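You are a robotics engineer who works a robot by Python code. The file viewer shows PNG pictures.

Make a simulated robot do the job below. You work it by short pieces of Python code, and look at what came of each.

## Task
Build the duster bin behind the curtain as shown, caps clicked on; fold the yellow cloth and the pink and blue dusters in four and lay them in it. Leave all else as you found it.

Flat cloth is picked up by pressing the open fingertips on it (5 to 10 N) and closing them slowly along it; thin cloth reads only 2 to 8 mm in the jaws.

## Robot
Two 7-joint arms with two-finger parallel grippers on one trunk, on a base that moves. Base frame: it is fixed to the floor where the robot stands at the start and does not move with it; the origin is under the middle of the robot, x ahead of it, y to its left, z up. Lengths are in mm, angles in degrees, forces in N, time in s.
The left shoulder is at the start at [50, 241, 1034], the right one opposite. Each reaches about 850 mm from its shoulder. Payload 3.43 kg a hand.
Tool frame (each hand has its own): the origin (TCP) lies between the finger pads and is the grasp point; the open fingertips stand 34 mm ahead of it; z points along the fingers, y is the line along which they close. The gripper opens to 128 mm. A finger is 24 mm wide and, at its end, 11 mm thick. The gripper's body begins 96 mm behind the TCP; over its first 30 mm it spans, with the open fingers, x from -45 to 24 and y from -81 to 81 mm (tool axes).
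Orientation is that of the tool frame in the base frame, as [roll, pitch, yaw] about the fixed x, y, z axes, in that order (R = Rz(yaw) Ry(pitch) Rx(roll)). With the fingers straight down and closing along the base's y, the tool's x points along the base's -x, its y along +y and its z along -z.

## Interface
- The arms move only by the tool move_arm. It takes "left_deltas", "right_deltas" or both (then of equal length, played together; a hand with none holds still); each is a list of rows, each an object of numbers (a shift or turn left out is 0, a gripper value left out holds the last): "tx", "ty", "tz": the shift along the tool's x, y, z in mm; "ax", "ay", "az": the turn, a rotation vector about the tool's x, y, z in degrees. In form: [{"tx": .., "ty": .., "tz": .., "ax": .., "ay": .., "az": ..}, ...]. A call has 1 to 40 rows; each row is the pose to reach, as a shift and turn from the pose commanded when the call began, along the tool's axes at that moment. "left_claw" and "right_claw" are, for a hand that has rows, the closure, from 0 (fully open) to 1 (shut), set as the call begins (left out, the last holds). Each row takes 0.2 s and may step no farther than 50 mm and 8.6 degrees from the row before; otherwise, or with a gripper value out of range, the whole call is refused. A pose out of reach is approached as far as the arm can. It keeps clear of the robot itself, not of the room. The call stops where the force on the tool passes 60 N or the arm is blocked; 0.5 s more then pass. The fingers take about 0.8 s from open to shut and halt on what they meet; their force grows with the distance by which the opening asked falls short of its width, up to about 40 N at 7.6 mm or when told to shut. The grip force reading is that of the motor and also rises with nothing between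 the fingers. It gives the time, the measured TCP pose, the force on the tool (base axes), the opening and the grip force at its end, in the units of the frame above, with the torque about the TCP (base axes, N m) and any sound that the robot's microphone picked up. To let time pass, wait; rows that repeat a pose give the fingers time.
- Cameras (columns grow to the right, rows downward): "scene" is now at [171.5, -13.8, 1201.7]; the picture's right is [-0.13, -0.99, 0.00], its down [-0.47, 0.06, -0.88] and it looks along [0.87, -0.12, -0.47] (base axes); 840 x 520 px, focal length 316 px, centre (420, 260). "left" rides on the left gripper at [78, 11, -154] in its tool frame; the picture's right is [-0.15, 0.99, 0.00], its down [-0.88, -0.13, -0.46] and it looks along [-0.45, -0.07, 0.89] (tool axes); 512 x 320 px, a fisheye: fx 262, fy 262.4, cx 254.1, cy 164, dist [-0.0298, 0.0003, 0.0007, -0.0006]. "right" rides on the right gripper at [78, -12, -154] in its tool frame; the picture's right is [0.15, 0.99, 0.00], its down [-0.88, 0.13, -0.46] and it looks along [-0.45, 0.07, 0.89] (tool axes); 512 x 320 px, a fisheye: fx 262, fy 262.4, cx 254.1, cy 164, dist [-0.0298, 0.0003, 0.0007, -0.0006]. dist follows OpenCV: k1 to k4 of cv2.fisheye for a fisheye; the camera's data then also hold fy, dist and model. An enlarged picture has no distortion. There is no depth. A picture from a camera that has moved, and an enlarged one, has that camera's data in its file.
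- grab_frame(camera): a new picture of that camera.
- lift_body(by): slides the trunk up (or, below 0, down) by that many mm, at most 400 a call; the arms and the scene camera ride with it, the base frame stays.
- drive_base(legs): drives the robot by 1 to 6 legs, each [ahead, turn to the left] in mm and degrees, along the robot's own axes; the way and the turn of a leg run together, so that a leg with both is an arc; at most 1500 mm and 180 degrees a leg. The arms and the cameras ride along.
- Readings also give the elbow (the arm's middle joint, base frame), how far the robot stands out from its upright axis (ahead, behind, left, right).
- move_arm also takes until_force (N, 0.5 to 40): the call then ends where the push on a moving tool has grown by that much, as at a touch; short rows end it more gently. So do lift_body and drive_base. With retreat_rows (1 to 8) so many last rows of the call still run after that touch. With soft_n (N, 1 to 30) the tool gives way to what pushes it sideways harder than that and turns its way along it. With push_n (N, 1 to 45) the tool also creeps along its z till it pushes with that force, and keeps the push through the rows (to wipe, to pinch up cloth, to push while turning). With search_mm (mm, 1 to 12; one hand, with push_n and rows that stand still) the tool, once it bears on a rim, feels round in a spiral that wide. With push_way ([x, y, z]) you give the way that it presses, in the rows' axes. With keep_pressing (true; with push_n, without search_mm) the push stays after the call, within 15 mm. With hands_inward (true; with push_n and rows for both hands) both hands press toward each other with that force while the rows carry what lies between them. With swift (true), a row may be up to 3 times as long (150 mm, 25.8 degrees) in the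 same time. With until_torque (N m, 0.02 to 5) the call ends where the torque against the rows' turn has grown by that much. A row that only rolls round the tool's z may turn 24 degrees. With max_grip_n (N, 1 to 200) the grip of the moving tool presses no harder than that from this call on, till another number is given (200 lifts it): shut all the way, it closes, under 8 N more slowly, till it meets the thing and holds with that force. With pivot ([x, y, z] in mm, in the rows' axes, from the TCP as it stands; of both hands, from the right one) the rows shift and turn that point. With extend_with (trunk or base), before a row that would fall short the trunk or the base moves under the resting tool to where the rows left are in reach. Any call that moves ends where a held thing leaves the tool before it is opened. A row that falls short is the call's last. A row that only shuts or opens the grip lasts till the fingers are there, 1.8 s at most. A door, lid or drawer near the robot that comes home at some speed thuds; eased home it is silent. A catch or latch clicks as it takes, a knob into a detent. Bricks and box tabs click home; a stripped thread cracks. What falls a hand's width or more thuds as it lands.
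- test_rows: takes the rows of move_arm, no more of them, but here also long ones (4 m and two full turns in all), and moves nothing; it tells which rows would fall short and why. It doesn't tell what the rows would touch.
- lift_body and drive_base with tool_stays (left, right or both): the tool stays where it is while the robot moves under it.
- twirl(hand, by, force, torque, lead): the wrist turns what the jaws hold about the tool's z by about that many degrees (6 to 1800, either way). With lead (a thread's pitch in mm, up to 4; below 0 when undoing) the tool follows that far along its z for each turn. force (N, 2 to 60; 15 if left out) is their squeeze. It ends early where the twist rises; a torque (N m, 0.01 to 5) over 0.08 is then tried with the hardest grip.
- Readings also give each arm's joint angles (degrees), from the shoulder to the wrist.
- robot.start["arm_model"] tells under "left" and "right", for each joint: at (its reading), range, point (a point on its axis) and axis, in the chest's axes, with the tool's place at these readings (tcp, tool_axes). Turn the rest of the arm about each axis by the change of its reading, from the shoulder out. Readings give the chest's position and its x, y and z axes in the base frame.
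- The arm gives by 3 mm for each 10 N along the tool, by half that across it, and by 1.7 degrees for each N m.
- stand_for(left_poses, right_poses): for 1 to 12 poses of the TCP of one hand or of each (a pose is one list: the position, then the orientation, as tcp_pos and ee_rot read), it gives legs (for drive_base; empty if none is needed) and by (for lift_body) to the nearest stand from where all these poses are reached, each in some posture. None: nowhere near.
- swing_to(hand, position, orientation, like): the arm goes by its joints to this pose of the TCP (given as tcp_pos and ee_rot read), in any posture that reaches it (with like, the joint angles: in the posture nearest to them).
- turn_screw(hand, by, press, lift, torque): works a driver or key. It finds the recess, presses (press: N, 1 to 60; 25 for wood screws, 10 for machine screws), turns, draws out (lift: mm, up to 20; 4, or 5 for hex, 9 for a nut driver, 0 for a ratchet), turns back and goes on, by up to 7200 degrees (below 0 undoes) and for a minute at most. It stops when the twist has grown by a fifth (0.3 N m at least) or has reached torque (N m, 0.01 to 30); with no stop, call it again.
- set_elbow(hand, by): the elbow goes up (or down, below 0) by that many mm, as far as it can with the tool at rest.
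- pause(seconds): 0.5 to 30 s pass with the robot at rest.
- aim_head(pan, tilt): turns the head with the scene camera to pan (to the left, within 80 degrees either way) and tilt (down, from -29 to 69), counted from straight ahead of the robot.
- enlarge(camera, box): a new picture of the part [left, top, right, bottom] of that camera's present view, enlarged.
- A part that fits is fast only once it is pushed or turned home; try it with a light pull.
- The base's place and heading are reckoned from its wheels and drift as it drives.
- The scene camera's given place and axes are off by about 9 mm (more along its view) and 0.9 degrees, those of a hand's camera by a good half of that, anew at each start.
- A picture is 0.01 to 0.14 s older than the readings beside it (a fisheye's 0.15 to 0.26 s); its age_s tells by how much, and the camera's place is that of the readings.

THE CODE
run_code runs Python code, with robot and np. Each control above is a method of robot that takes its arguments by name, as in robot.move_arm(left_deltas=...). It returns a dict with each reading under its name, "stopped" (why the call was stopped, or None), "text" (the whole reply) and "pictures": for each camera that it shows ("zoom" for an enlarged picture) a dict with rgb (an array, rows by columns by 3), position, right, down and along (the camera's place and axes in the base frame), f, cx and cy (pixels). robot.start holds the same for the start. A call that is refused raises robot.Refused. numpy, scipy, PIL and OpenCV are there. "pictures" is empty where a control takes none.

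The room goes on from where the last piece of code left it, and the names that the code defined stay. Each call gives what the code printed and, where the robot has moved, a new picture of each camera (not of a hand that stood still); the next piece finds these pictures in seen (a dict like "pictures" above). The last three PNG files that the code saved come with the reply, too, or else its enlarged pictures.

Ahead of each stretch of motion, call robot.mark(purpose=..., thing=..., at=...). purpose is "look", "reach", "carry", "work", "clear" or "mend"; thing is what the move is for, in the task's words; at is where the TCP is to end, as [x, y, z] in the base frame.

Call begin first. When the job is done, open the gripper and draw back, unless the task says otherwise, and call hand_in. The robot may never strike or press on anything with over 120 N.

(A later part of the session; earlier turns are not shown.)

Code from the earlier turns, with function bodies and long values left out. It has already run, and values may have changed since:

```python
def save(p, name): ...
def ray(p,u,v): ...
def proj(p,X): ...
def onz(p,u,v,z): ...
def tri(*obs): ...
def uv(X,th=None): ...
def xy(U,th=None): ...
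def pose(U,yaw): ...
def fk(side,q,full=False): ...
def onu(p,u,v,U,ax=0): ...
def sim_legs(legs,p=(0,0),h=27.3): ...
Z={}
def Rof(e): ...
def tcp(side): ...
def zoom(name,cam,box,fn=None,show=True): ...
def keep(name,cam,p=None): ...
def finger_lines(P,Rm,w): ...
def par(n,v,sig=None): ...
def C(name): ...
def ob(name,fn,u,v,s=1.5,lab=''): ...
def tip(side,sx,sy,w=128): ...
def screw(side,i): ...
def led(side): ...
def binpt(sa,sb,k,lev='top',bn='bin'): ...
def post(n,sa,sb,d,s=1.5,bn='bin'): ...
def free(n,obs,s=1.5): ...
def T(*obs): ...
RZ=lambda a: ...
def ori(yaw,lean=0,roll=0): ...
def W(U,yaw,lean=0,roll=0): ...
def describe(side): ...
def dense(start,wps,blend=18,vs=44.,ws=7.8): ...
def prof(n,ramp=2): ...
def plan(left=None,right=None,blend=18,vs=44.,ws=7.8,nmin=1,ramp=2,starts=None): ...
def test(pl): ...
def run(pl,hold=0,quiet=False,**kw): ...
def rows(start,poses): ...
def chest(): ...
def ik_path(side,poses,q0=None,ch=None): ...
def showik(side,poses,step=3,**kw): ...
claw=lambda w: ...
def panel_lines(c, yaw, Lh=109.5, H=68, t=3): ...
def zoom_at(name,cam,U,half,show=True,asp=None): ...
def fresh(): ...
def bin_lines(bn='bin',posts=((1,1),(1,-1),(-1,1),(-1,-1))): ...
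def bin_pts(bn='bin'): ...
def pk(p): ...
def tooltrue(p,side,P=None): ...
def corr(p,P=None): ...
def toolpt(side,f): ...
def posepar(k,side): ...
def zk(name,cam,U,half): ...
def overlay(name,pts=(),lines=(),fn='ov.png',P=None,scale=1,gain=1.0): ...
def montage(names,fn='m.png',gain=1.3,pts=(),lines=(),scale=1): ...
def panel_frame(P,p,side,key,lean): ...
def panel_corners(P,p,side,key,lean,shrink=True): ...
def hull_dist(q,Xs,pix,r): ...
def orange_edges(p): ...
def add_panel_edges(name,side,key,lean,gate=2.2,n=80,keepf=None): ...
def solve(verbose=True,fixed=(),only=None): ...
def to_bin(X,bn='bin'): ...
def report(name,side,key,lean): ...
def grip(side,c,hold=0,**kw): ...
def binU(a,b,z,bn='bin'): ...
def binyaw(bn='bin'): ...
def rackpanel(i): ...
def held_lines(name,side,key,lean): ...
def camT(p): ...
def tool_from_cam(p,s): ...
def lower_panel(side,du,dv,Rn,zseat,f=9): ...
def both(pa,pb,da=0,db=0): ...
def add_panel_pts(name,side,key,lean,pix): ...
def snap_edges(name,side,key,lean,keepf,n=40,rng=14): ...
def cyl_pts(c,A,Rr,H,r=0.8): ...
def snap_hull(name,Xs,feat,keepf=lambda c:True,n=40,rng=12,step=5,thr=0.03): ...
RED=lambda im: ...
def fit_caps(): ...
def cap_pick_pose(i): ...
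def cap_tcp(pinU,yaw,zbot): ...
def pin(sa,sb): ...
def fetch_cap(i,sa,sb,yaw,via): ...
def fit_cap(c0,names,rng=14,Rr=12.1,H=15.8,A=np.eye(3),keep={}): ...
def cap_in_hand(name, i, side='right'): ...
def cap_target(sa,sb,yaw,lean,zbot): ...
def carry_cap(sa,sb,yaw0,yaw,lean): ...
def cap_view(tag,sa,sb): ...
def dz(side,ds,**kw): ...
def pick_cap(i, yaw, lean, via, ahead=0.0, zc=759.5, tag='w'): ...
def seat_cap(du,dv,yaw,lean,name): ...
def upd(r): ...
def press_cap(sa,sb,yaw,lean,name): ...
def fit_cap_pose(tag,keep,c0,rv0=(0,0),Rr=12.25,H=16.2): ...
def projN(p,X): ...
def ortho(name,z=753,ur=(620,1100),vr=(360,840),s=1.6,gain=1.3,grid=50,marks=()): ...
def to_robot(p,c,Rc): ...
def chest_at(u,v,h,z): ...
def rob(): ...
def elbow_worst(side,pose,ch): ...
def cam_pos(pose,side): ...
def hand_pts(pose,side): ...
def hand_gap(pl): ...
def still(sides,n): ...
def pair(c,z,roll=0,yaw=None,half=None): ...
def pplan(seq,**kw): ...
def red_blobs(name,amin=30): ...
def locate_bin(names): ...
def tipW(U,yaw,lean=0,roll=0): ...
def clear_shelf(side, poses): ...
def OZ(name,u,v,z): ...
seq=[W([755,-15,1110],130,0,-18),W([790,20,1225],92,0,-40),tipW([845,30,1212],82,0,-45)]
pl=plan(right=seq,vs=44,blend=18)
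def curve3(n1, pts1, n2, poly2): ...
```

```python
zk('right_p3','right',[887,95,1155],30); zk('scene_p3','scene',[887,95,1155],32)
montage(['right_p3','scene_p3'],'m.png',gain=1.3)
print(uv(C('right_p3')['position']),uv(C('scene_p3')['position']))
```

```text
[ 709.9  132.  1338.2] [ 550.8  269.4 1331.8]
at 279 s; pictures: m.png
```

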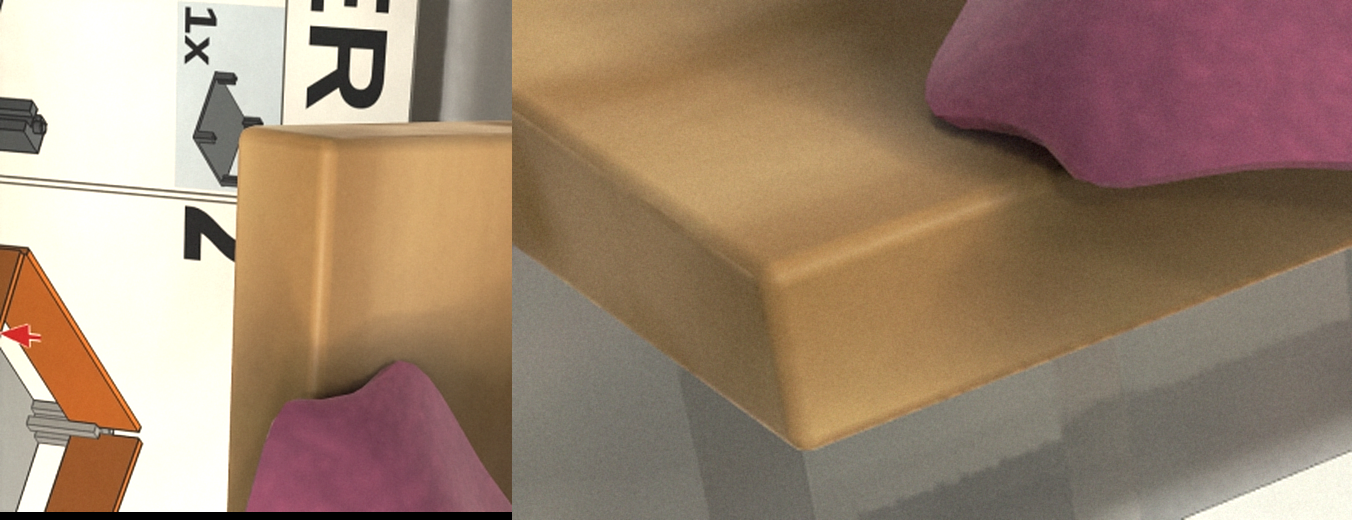

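```python
print('top',T(('right_p3',328,144),('scene_p3',768-512,273)))
print('low',T(('right_p3',243,130),('scene_p3',807-512,446)))
print('corner',T(('right_p3',281,404),('scene_p3',1125-512,185)))
print('tip',T(('right_p3',403,364),('scene_p3',930-512,108)))
for z in (1157,1159): print(z,OZ('right_p3',317,370,z),OZ('scene_p3',1040-512,184,z), OZ('right_p2',251,480,z))
print(Z['as_pink']['position'],Z['scene_p2']['position'],Z['scene_p1']['position'])
for x in curve3('scene_p1',[(350,353),(400,350),(440,353),(470,350),(500,340),(530,317),(565,287)],'right_p2',[(259,165),(240,210),(225,247),(217,280),(216,320),(222,360),(233,395),(240,427)]): print(x)
```

```text
top (array([ 893.5,  110.4, 1157.6]), [1.2, 1.2])
low (array([ 893.9,  110.2, 1140.9]), [1.6, 1.6])
corner (array([ 883.8,   79.3, 1160. ]), [2.4, 2.4])
tip (array([ 910. ,   82.6, 1158.8]), [1.0, 1.0])
1157 [ 895.7   83.5 1157. ] [ 891.7   81.3 1157. ] [ 895.8 -146.8 1157. ]
1159 [ 893.7   84.  1159. ] [ 887.8   83.4 1159. ] [ 893.7 -143.7 1159. ]
[ 612.2  -34.6 1318.1] [ 612.5  -34.5 1317.3] [ 612.2  -34.7 1318.4]
(array([ 884.5,   68.7, 1156.4]), np.float64(0.2))
(array([ 874.4,   48.9, 1155.2]), np.float64(0.1))
(array([ 873. ,   27.9, 1148. ]), np.float64(0.1))
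(array([ 872.9,   10.1, 1144.1]), np.float64(0.3))
(array([ 873.5,   -9. , 1143. ]), np.float64(0.1))
(array([ 871.2,  -26. , 1150. ]), np.float64(0.2))
(array([ 873.2,  -50.6, 1157. ]), np.float64(0.2))
at 279 s; pictures: none, as the robot has not moved
```

```python
print('ridge',T(('right_p2',385,256),('scene_p2',797-512,135)),'crease',T(('right_p2',307,272),('scene_p2',880-512,250)))
def lowtip(U,w,yaw,tilt):
    Rn=ori(yaw,0,-(90-tilt)); y=Rn[:,1]*np.sign(Rn[2,1])
    return (xy(np.array(U,float))+y*w/2-Rn[:,2]*34,Rn)
seq=[lowtip([853,38,1152],56,84,34),lowtip([887,34,1130],56,84,34),lowtip([888,34,1157],56,84,34)]
pl=plan(right=seq,vs=16,ws=4,blend=4)
test(pl)
for p in pl['right']:
    y=p[1][:,1]*np.sign(p[1][2,1]); t=p[0]+p[1][:,2]*34; print(uv(t-y*28).round(),uv(t+y*28).round())
```

```text
ridge (array([ 946.4,   28.6, 1200.3]), [2.1, 2.1]) crease (array([ 923.5,   13.1, 1165.2]), [1.3, 1.3])
9 rows: every row is in reach
[ 829.   33. 1188.] [ 868.   28. 1228.]
[ 835.   34. 1179.] [ 872.   30. 1221.]
[ 844.   36. 1165.] [ 878.   32. 1209.]
[ 854.   38. 1152.] [ 885.   34. 1198.]
[ 867.   36. 1143.] [ 898.   33. 1189.]
[ 880.   35. 1135.] [ 911.   32. 1181.]
[ 887.   34. 1141.] [ 919.   31. 1188.]
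[ 888.   34. 1152.] [ 919.   31. 1198.]
[ 888.   34. 1157.] [ 919.   31. 1203.]
at 279 s; pictures: scene
```

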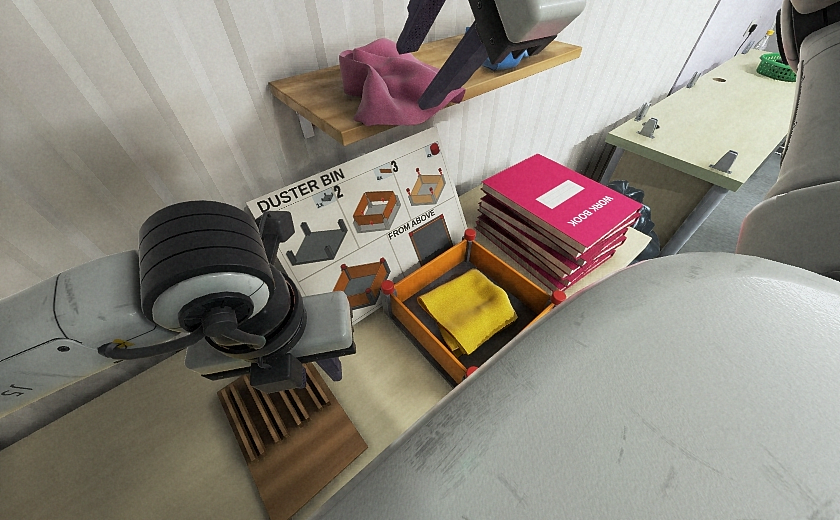

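```python
seq=[lowtip([853,39,1149],56,84,34),lowtip([887,36,1128],56,84,34),lowtip([888,36,1157],56,84,34)]
pl=plan(right=seq,vs=16,ws=4,blend=4)
r=run(pl,right_claw=claw(56))
fresh()
zk('right_p4','right',[885,30,1165],70); zk('scene_p4','scene',[880,30,1175],70)
montage(['right_p4','scene_p4'],'m.png',gain=1.4)
```

```text
t 281.4 n 10 stopped: None ["right joints allow a turn about the tool's z of: [190.0, -150.0]", 'stops so far: 1']
   right uv=[ 876.7   37.5 1185.8] yaw=84.7 lean=-0.7 roll=-53.8 F=[  0.5  -0.4 -23.1] M=[0.09, 0.54, 0.49] w=58.7 g=12.8 elbow=[ 575.6 -211.8 1254. ] q=[124.2, 69.6, -90.7, 137.5, -110.6, 86.9, -17.5]
at 281 s; pictures: scene, right, m.png
```

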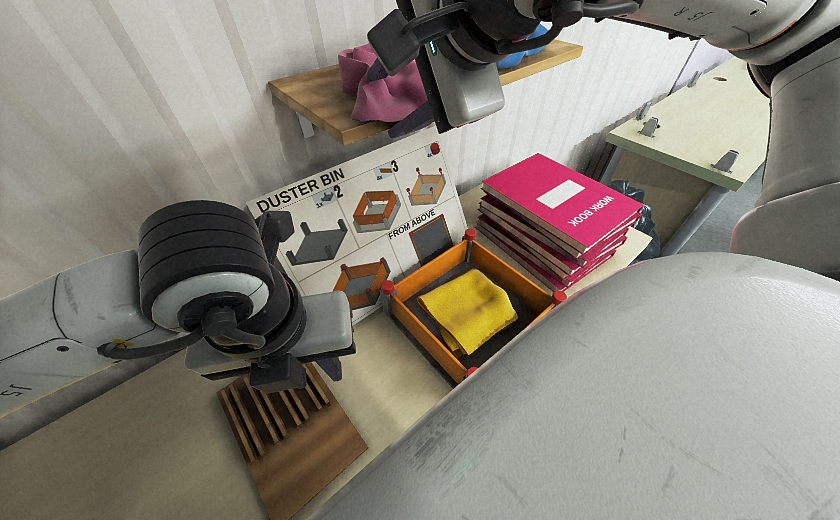

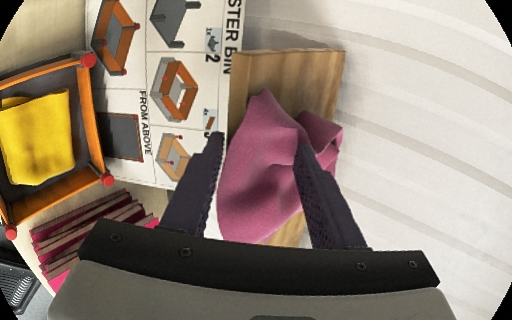

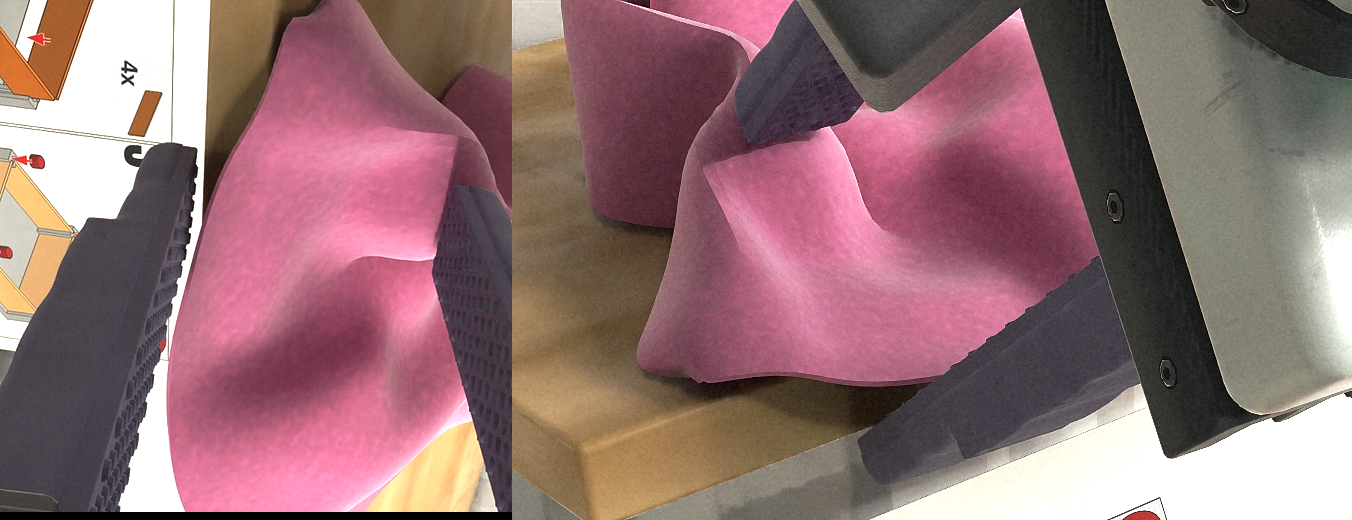

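```python
robot.mark(purpose='mend',thing='pink duster',at=[float(x) for x in tcp('right')[0]+xy(np.array([-7,0,0.]))])
P0,R0=tcp('right')
r=run({'right':[(P0+xy(np.array([-2,0,-6.])),R0),(P0+xy(np.array([-7,0,-8.])),R0)]})
fresh()
zk('right_p5','right',[885,30,1155],45); zk('scene_p5','scene',[880,30,1160],50)
montage(['right_p5','scene_p5'],'m.png',gain=1.5)
```

```text
t 282.2 n 2 stopped: stopped in row 2 (right hand): the held thing left the tool; the commanded pose is now the measured one ["right joints allow a turn about the tool's z of: [190.0, -160.0]", 'stops so far: 1', 'stopped in row 2 (right hand): the held thing left the tool; the commanded pose is now the measured one']
   right uv=[ 868.8   37.2 1191.6] yaw=83.9 lean=0.2 roll=-56.1 F=[ 3.6 -2.6  3.2] M=[0.11, 0.79, 0.27] w=55.4 g=0.1 elbow=[ 569.4 -215.1 1251. ] q=[124.3, 71.0, -90.0, 139.8, -112.0, 86.9, -16.2]
at 282 s; pictures: scene, right, m.png
```

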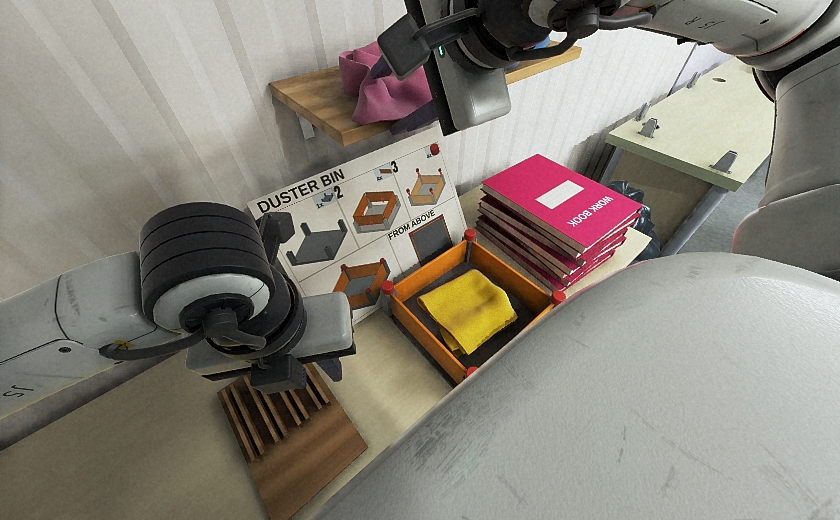

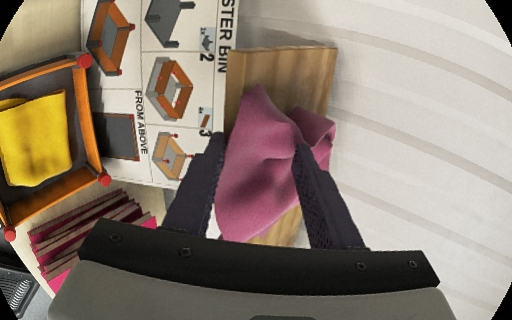

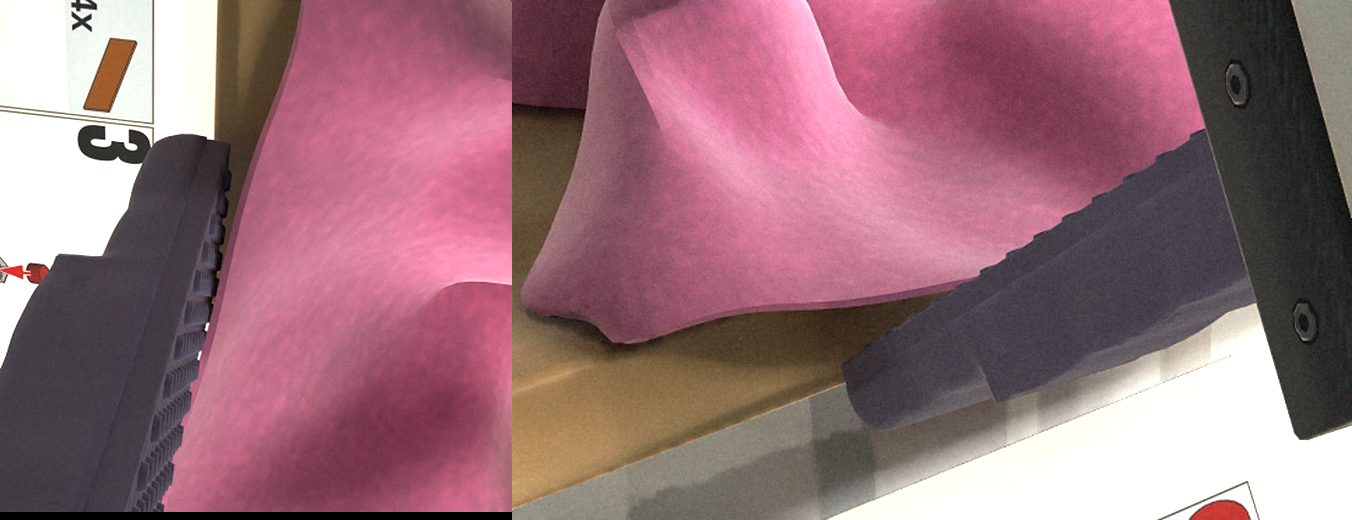

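```python
P0,R0=tcp('right')
robot.mark(purpose='reach',thing='pink duster',at=[float(x) for x in P0+[0,0,12]])
r=run({'right':[(P0+[0,0,6],R0),(P0+[0,0,12],R0)]},quiet=True)
print(describe('right'))
zk('right_p6','right',[885,30,1165],45)
r=grip('right',1,max_grip_n=30)
fresh()
zk('right_p7','right',[890,30,1180],70); zk('scene_p7','scene',[885,30,1180],60)
montage(['right_p6','right_p7','scene_p7'],'m.png',gain=1.5)
```

```text
right uv=[ 869.    37.1 1203.2] yaw=83.9 lean=0.2 roll=-56.0 F=[ 2.2 -1.6  0.5] M=[0.05, 0.24, 0.16] w=55.4 g=0.0 elbow=[ 570.7 -213.3 1256. ] q=[125.3, 70.3, -88.7, 138.3, -109.9, 87.9, -17.4]
t 285.2 n 1 stopped: None ['left_mean force: [-0.36, 0.66, -1.66]', 'right_mean force: [1.27, -2.33, 0.49]', "right joints allow a turn about the tool's z of: [190.0, -150.0]", 'stops so far: 1']
   right uv=[ 869.    37.2 1203. ] yaw=83.9 lean=0.2 roll=-56.0 F=[ 2.2 -1.4  0.7] M=[0.02, 0.28, 0.12] w=2.0 g=39.3 elbow=[ 570.7 -213.3 1256. ] q=[125.3, 70.2, -88.7, 138.3, -110.0, 87.8, -17.4]
at 285 s; pictures: scene, right, m.png
```

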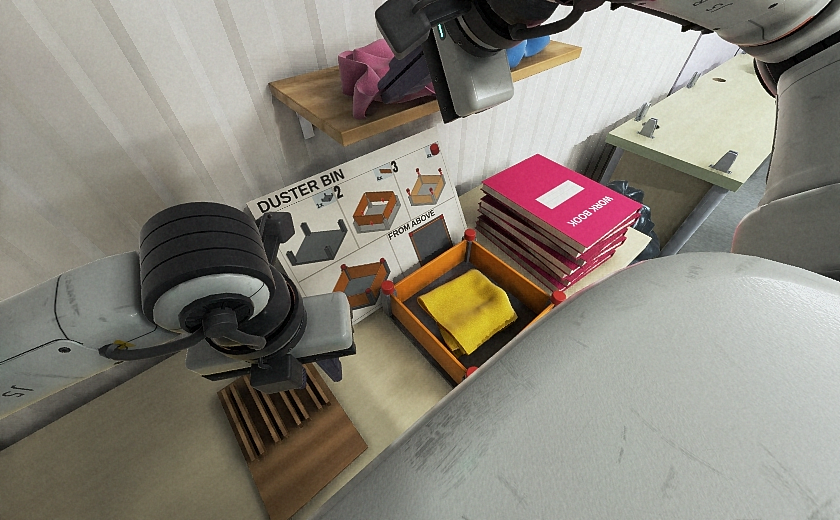

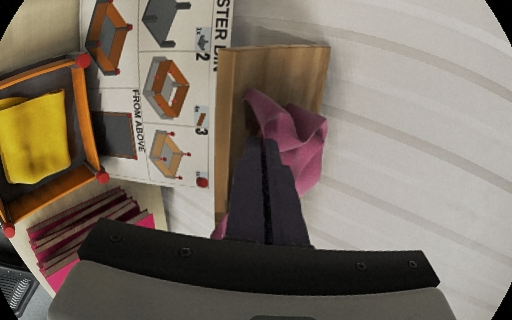

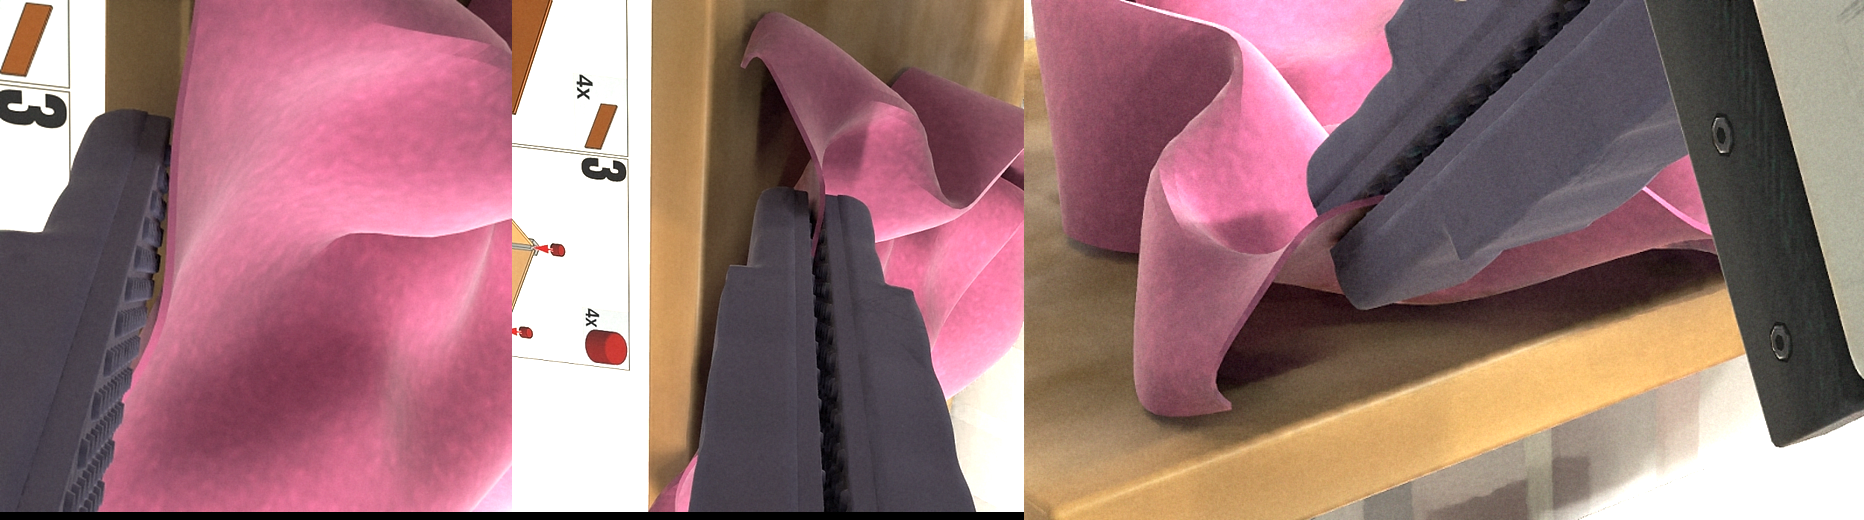

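```python
seq=[tipW([885,38,1250],75,0,-42),tipW([830,55,1325],45,0,-15),tipW([765,75,1315],0,0,0)]
pl=plan(right=seq,vs=36,blend=18)
test(pl); o=showik('right',pl['right'],step=3)
robot.mark(purpose='carry',thing='pink duster',at=[float(x) for x in seq[-1][0]])
r=run(pl)
fresh()
montage(['cur_scene','cur_right','cur_left'],'m.png',gain=1.2)
```

```text
16 rows: every row is in reach
0 tcp [ 868.   38. 1214.] q [ 127.   68.  -88.  135. -106.   91.  -17.] elb [ 578. -208. 1266.] wr [ 679.   62. 1353.] err 0.0
3 tcp [ 857.   46. 1287.] q [135.  51. -85. 110. -87. 109. -15.] elb [ 618. -156. 1335.] wr [ 719.   92. 1472.] err 0.0
6 tcp [ 836.   56. 1333.] q [ 150.   38. -101.   88.  -68.  114.   -8.] elb [ 603. -106. 1402.] wr [ 757.  106. 1550.] err 0.0
9 tcp [ 811.   64. 1356.] q [ 162.   28. -123.   75.  -47.  114.   -1.] elb [ 569.  -61. 1447.] wr [ 780.  101. 1587.] err 0.0
12 tcp [ 783.   71. 1352.] q [ 166.   28. -130.   76.  -37.  114.   20.] elb [ 551.  -63. 1452.] wr [ 774.   88. 1587.] err 0.0
15 tcp [ 765.   75. 1349.] q [ 169.   30. -133.   78.  -31.  113.   35.] elb [ 537.  -69. 1452.] wr [ 765.   75. 1585.] err 0.0
t 288.9 n 16 stopped: None ["right joints allow a turn about the tool's z of: [130.0, -210.0]", 'stops so far: 1']
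   right uv=[ 764.6   75.  1349.3] yaw=-0.0 lean=-0.2 roll=-0.2 F=[ 1.9  0.4 -0.5] M=[-0.23, 0.11, 0.21] w=2.0 g=40.2 elbow=[ 550.9  -80.  1443. ] q=[165.1, 32.1, -126.1, 78.3, -34.4, 115.4, 38.4]
at 289 s; pictures: scene, right, m.png
```

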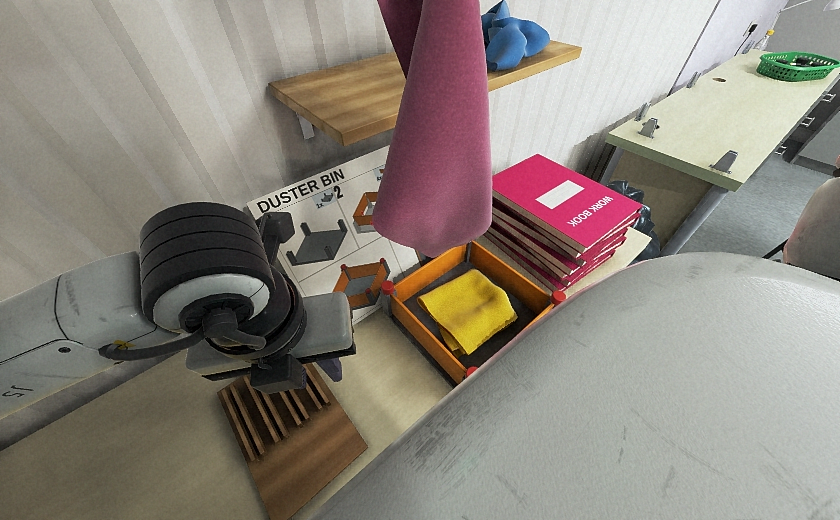

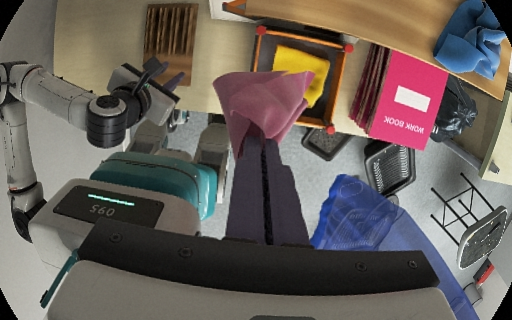

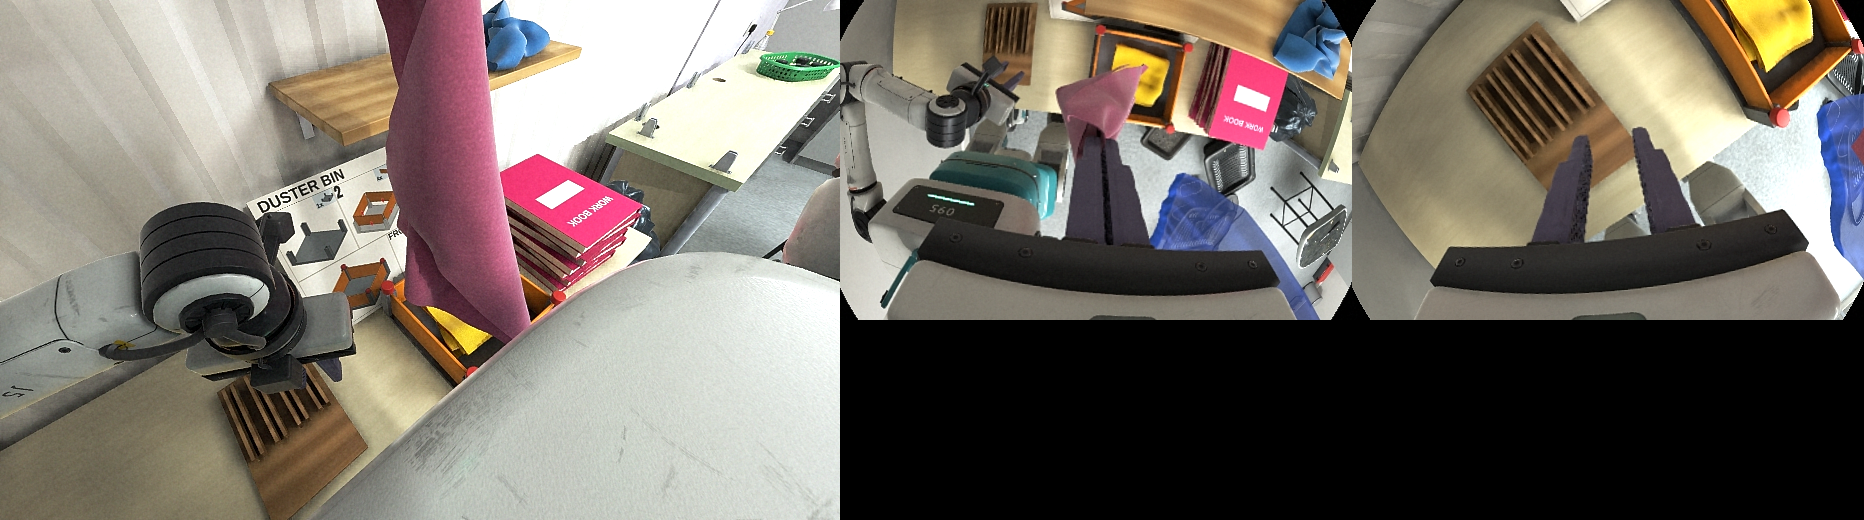

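```python
print(rob())
robot.mark(purpose='carry',thing='pink duster',at=[float(x) for x in xy(np.array([900,540,1280.]))])
r=upd(robot.drive_base(legs=[[0,53]])); print(r['stopped'],rob())
r=upd(robot.aim_head(pan=-22,tilt=46))
print(describe('right')); print(describe('left'))
seq=[tipW([870,510,1280],20,0,0),tipW([900,545,1235],0,0,0)]
pl=plan(right=seq,vs=24,blend=18,ws=6)
test(pl); o=showik('right',pl['right'],step=3)
print(hand_gap(both({'left':[tcp('left')]},pl)))
fresh(); montage(['cur_scene','cur_right','cur_left'],'m.png',gain=1.2)
```

```text
(np.float64(423.14131900791017), np.float64(312.11420049117595), np.float64(-0.23000000000000043))
None (np.float64(421.1513928586814), np.float64(311.17069960584746), np.float64(54.17))
right uv=[ 814.5  452.3 1349.1] yaw=54.4 lean=0.1 roll=0.1 F=[ 1.  -1.2 -0.1] M=[0.27, 0.01, 0.03] w=2.0 g=40.0 elbow=[ 815.4  187.3 1442. ] q=[165.2, 32.5, -125.9, 78.6, -34.4, 115.1, 38.3]
left uv=[656.1 563.8 959. ] yaw=25.9 lean=9.8 roll=0.1 F=[-0.9 -0.4 -0.6] M=[0.05, -0.04, 0.07] w=33.7 g=0.0 elbow=[ 412.7  758.1 1145. ] q=[82.2, 8.5, -82.0, 113.1, -104.1, 96.8, 74.2]
12 rows: every row is in reach
0 tcp [ 817.  455. 1347.] q [ 166.   31. -129.   78.  -34.  114.   38.] elb [ 811.  188. 1445.] wr [ 818.  455. 1583.] err 0.0
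3 tcp [ 841.  480. 1332.] q [ 163.   29. -133.   75.  -34.  111.   48.] elb [ 810.  206. 1447.] wr [ 841.  479. 1568.] err 0.0
6 tcp [ 867.  507. 1315.] q [ 160.   26. -138.   71.  -34.  107.   59.] elb [ 810.  231. 1446.] wr [ 867.  507. 1551.] err 0.0
9 tcp [ 892.  535. 1281.] q [ 155.   23. -142.   69.  -33.  102.   71.] elb [ 814.  255. 1440.] wr [ 892.  536. 1517.] err 0.0
11 tcp [ 900.  545. 1269.] q [ 154.   23. -144.   68.  -33.  100.   75.] elb [ 816.  264. 1438.] wr [ 900.  545. 1505.] err 0.0
[165, 165, 166, 168, 170, 173, 177, 179, 181, 180, 178, 177]
at 295 s; pictures: scene, right, left, m.png
```

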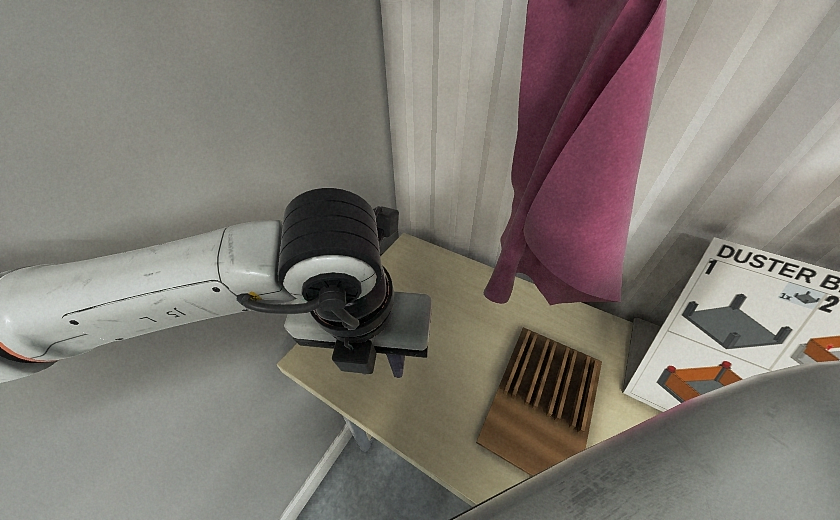

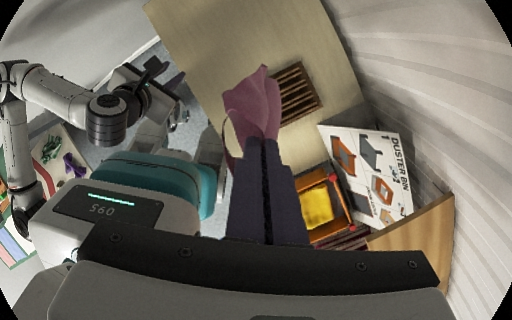

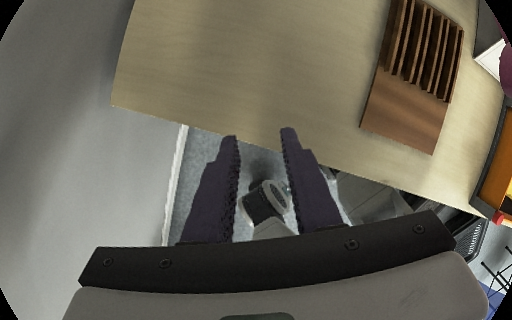

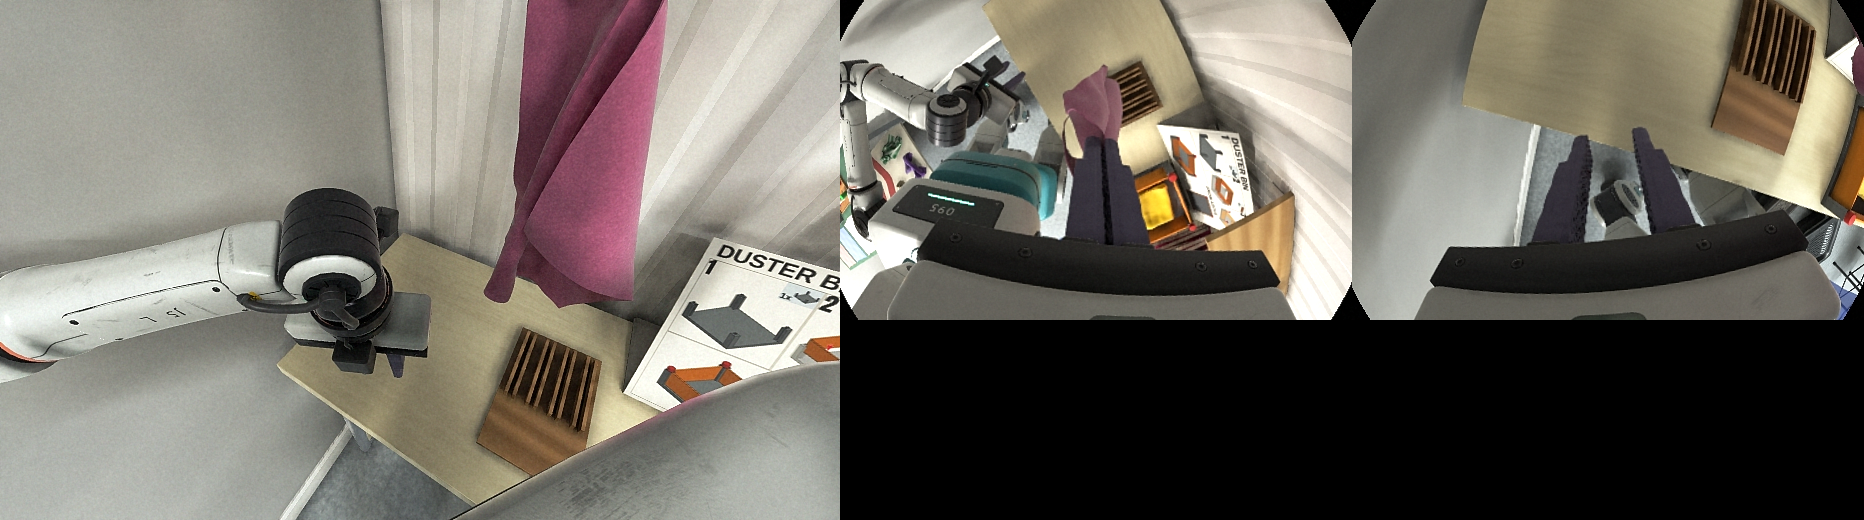

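```python
zoom('scene_q1','scene',[400,0,760,223],show=False); zoom('scene_q2','scene',[420,150,700,323],show=False)
zoom('right_q1','right',[190,50,320,180],show=False)
montage(['scene_q1','scene_q2'],'m1.png',gain=1.5); montage(['right_q1'],'m2.png',gain=1.5)
```

```text
at 298 s; pictures: m1.png, m2.png
```

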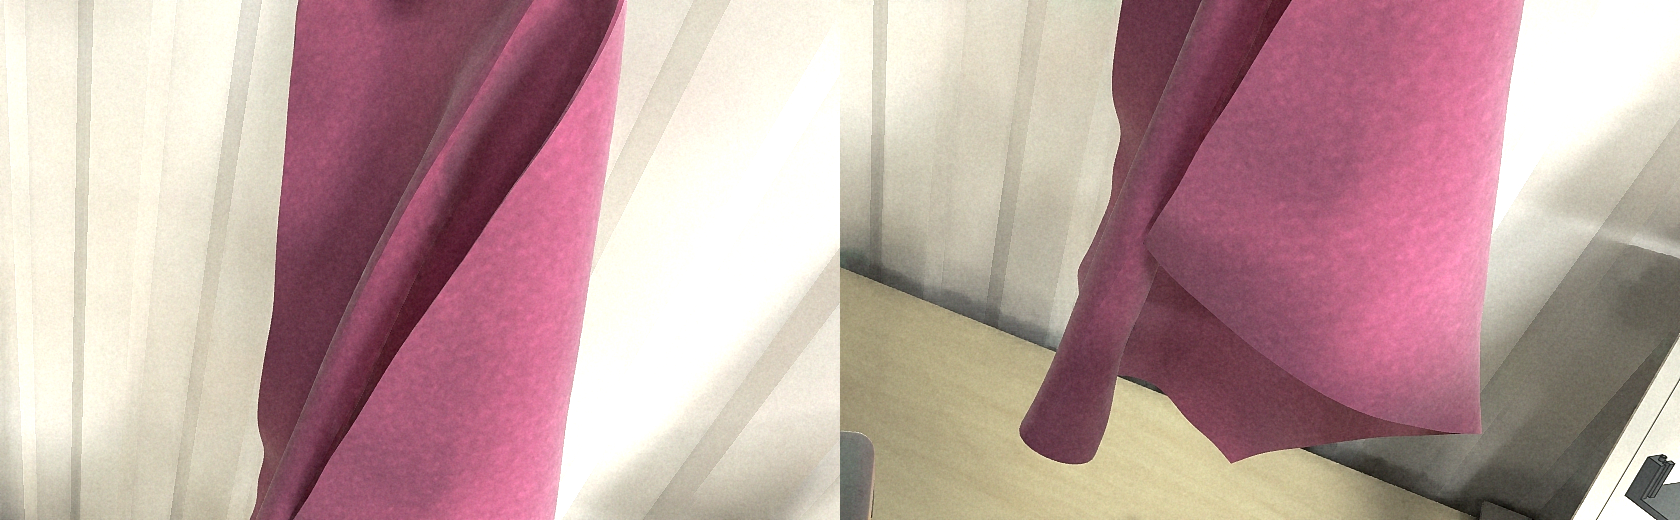

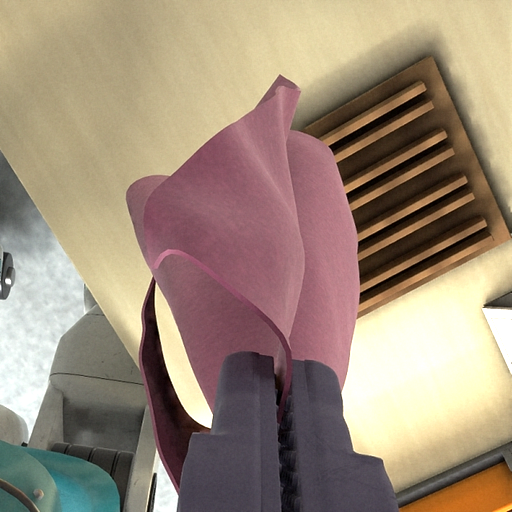

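```python
print(OZ('scene_q2',308,245,1060),OZ('scene_q2',308,245,1080),OZ('scene_q2',308,245,1040))
pr=plan(right=[tipW([935,490,1300],95,50,0)],vs=20,ws=5.5)
pll=plan(left=[W([700,540,1010],15,38,0),W([775,505,1065],0,68,0)],vs=24,ws=6)
pl=both(pll,pr)
test(pl); print(hand_gap(pl))
o=showik('right',pl['right'],step=3); o=showik('left',pl['left'],step=2)
print([elbow_worst('left',p,chest()) for p in pl['left']])
```

```text
[ 864.7  472.5 1060. ] [ 839.8  468.3 1080. ] [ 889.5  476.8 1040. ]
14 rows: every row is in reach
[168, 175, 187, 190, 190, 192, 196, 200, 206, 213, 219, 227, 225, 227]
0 tcp [ 818.  453. 1348.] q [ 166.   33. -126.   79.  -35.  114.   37.] elb [ 817.  182. 1440.] wr [ 817.  447. 1584.] err 0.0
3 tcp [ 845.  455. 1342.] q [ 168.   42. -124.   86.  -42.  106.   29.] elb [ 841.  147. 1416.] wr [ 836.  404. 1572.] err 0.0
6 tcp [ 876.  458. 1335.] q [ 169.   54. -122.   93.  -48.   97.   19.] elb [ 868.  111. 1376.] wr [ 866.  357. 1549.] err 0.0
9 tcp [ 907.  461. 1329.] q [ 168.   65. -121.   97.  -53.   89.    6.] elb [ 890.   84. 1325.] wr [ 905.  316. 1515.] err 0.0
12 tcp [ 934.  464. 1323.] q [ 166.   74. -120.   98.  -54.   82.   -8.] elb [ 903.   67. 1279.] wr [ 947.  287. 1478.] err 0.0
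13 tcp [ 937.  464. 1322.] q [ 165.   75. -120.   98.  -53.   81.  -10.] elb [ 904.   65. 1273.] wr [ 953.  284. 1474.] err 0.0
0 tcp [659. 562. 962.] q [  82.    9.  -82.  114. -105.   96.   74.] elb [ 413.  759. 1146.] wr [ 616.  542. 1193.] err 0.0
2 tcp [673. 555. 979.] q [  84.    9.  -82.  119. -112.   94.   75.] elb [ 412.  760. 1152.] wr [ 595.  526. 1199.] err 0.0
4 tcp [690. 546. 998.] q [  85.    9.  -83.  125. -121.   91.   77.] elb [ 412.  761. 1158.] wr [ 572.  510. 1199.] err 0.0
6 tcp [ 710.  535. 1017.] q [  85.    9.  -85.  128. -132.   86.   77.] elb [ 410.  762. 1158.] wr [ 556.  501. 1193.] err 0.0
8 tcp [ 736.  523. 1036.] q [  84.   10.  -86.  130. -143.   80.   76.] elb [ 407.  763. 1151.] wr [ 550.  500. 1180.] err 0.0
10 tcp [ 762.  511. 1055.] q [  82.   10.  -89.  129. -156.   72.   75.] elb [ 404.  763. 1139.] wr [ 552.  503. 1163.] err 0.0
12 tcp [ 775.  505. 1065.] q [  80.   11.  -90.  128. -162.   67.   74.] elb [ 402.  762. 1131.] wr [ 556.  505. 1153.] err 0.0
13 tcp [ 775.  505. 1065.] q [  80.   11.  -90.  128. -162.   67.   74.] elb [ 402.  762. 1131.] wr [ 556.  505. 1153.] err 0.0
[(365, 762), (356, 763), (343, 763), (330, 763), (319, 763), (309, 763), (302, 764), (298, 764), (296, 765), (296, 765), (299, 765), (302, 765), (304, 765), (304, 765)]
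at 298 s; pictures: scene
```

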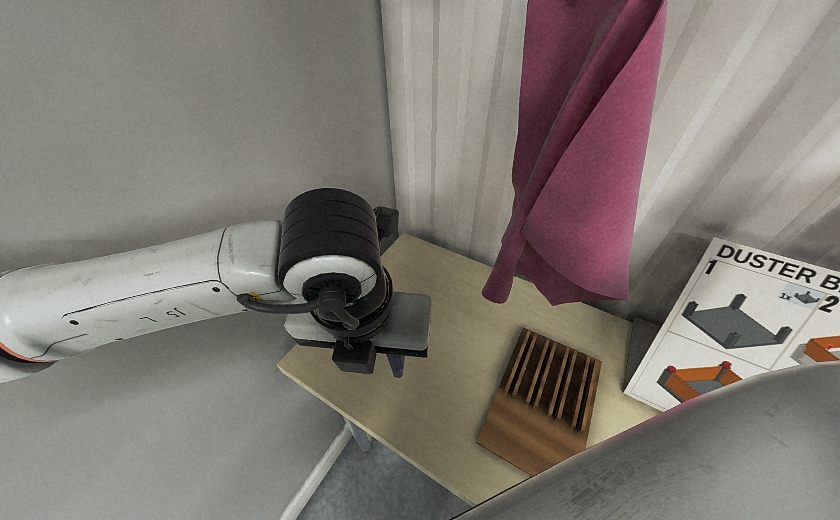

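```python
pr=plan(right=[tipW([925,515,1285],85,45,0)],vs=20,ws=5.5)
pll=plan(left=[W([695,545,1010],15,35,0),W([760,510,1065],0,62,0)],vs=24,ws=6)
pl=both(pll,pr)
test(pl); o=showik('right',pl['right'],step=30); o=showik('left',pl['left'],step=30)
print(max(elbow_worst('left',p,chest())[1] for p in pl['left']))
robot.mark(purpose='work',thing='pink duster',at=[float(x) for x in pl['right'][-1][0]])
r=run(pl,left_claw=claw(36))
import time; time.sleep(2.5)
fresh(); montage(['cur_scene','cur_right','cur_left'],'m.png',gain=1.2)
```

```text
12 rows: every row is in reach
0 tcp [ 818.  454. 1348.] q [ 165.   33. -126.   79.  -35.  114.   37.] elb [ 818.  183. 1440.] wr [ 816.  447. 1584.] err 0.0
11 tcp [ 923.  491. 1309.] q [ 166.   69. -122.  103.  -60.   78.    6.] elb [ 898.   78. 1304.] wr [ 908.  325. 1476.] err 0.0
0 tcp [659. 562. 963.] q [  83.    9.  -82.  114. -105.   96.   74.] elb [ 413.  759. 1146.] wr [ 616.  543. 1194.] err 0.0
11 tcp [ 760.  510. 1065.] q [  82.   12.  -86.  129. -152.   70.   70.] elb [ 398.  766. 1142.] wr [ 552.  510. 1176.] err 0.0
769
t 301.1 n 12 stopped: None ["left joints allow a turn about the tool's z of: [310.0, -140.0]", "right joints allow a turn about the tool's z of: [160.0, -180.0]", 'stops so far: 1']
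   left uv=[ 759.8  509.8 1065.3] yaw=-0.1 lean=61.8 roll=-0.1 F=[-1.  -5.1  1. ] M=[0.39, 0.2, 0.58] w=36.6 g=0.1 elbow=[ 398.1  766.2 1141. ] q=[81.5, 11.6, -85.7, 129.1, -151.2, 70.1, 69.8]
   right uv=[ 922.9  490.9 1309.2] yaw=85.0 lean=45.0 roll=0.1 F=[ 1.2 -1.   1.9] M=[-0.3, 0.0, 0.11] w=2.0 g=40.0 elbow=[ 916.9   96.3 1281. ] q=[147.1, 71.6, -98.9, 103.5, -65.2, 84.1, 8.8]
at 304 s; pictures: scene, right, left, m.png
```

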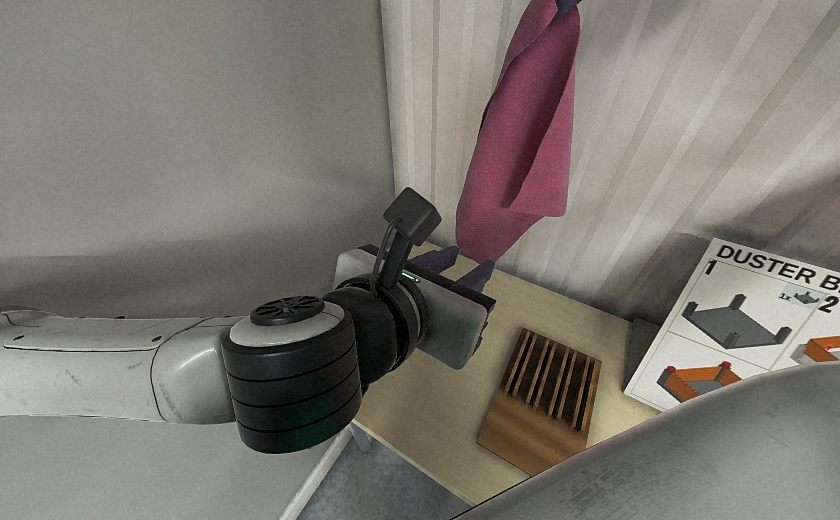

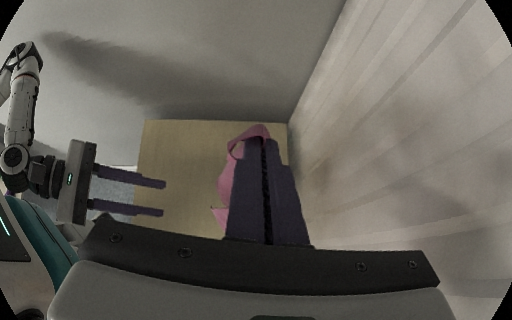

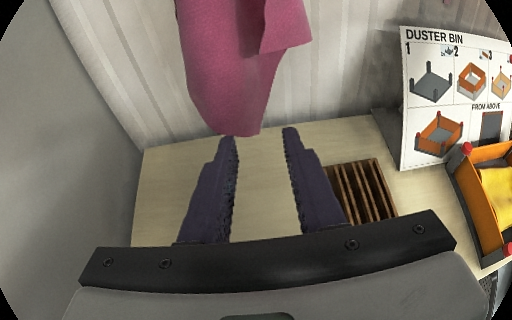

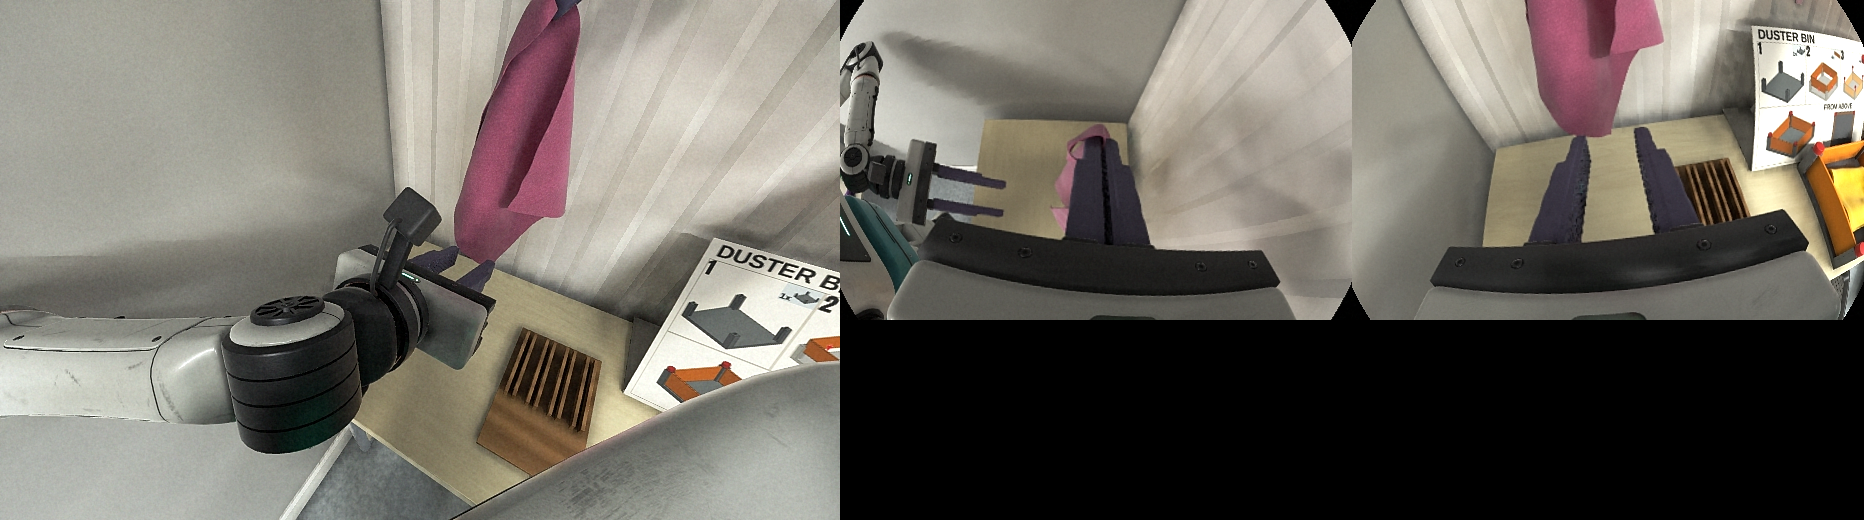

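```python
time.sleep(2)
zoom('scene_q3','scene',[390,70,670,243],show=False); zoom('left_q3','left',[210,0,330,90],show=False); zoom('right_q3','right',[180,160,260,250],show=False)
montage(['scene_q3','left_q3','right_q3'],'m1.png',gain=1.6)
print([Z[n]['rgb'].shape for n in('scene_q3','left_q3','right_q3')])
```

```text
[(520, 840, 3), (512, 512, 3), (512, 512, 3)]
at 306 s; pictures: m1.png
```

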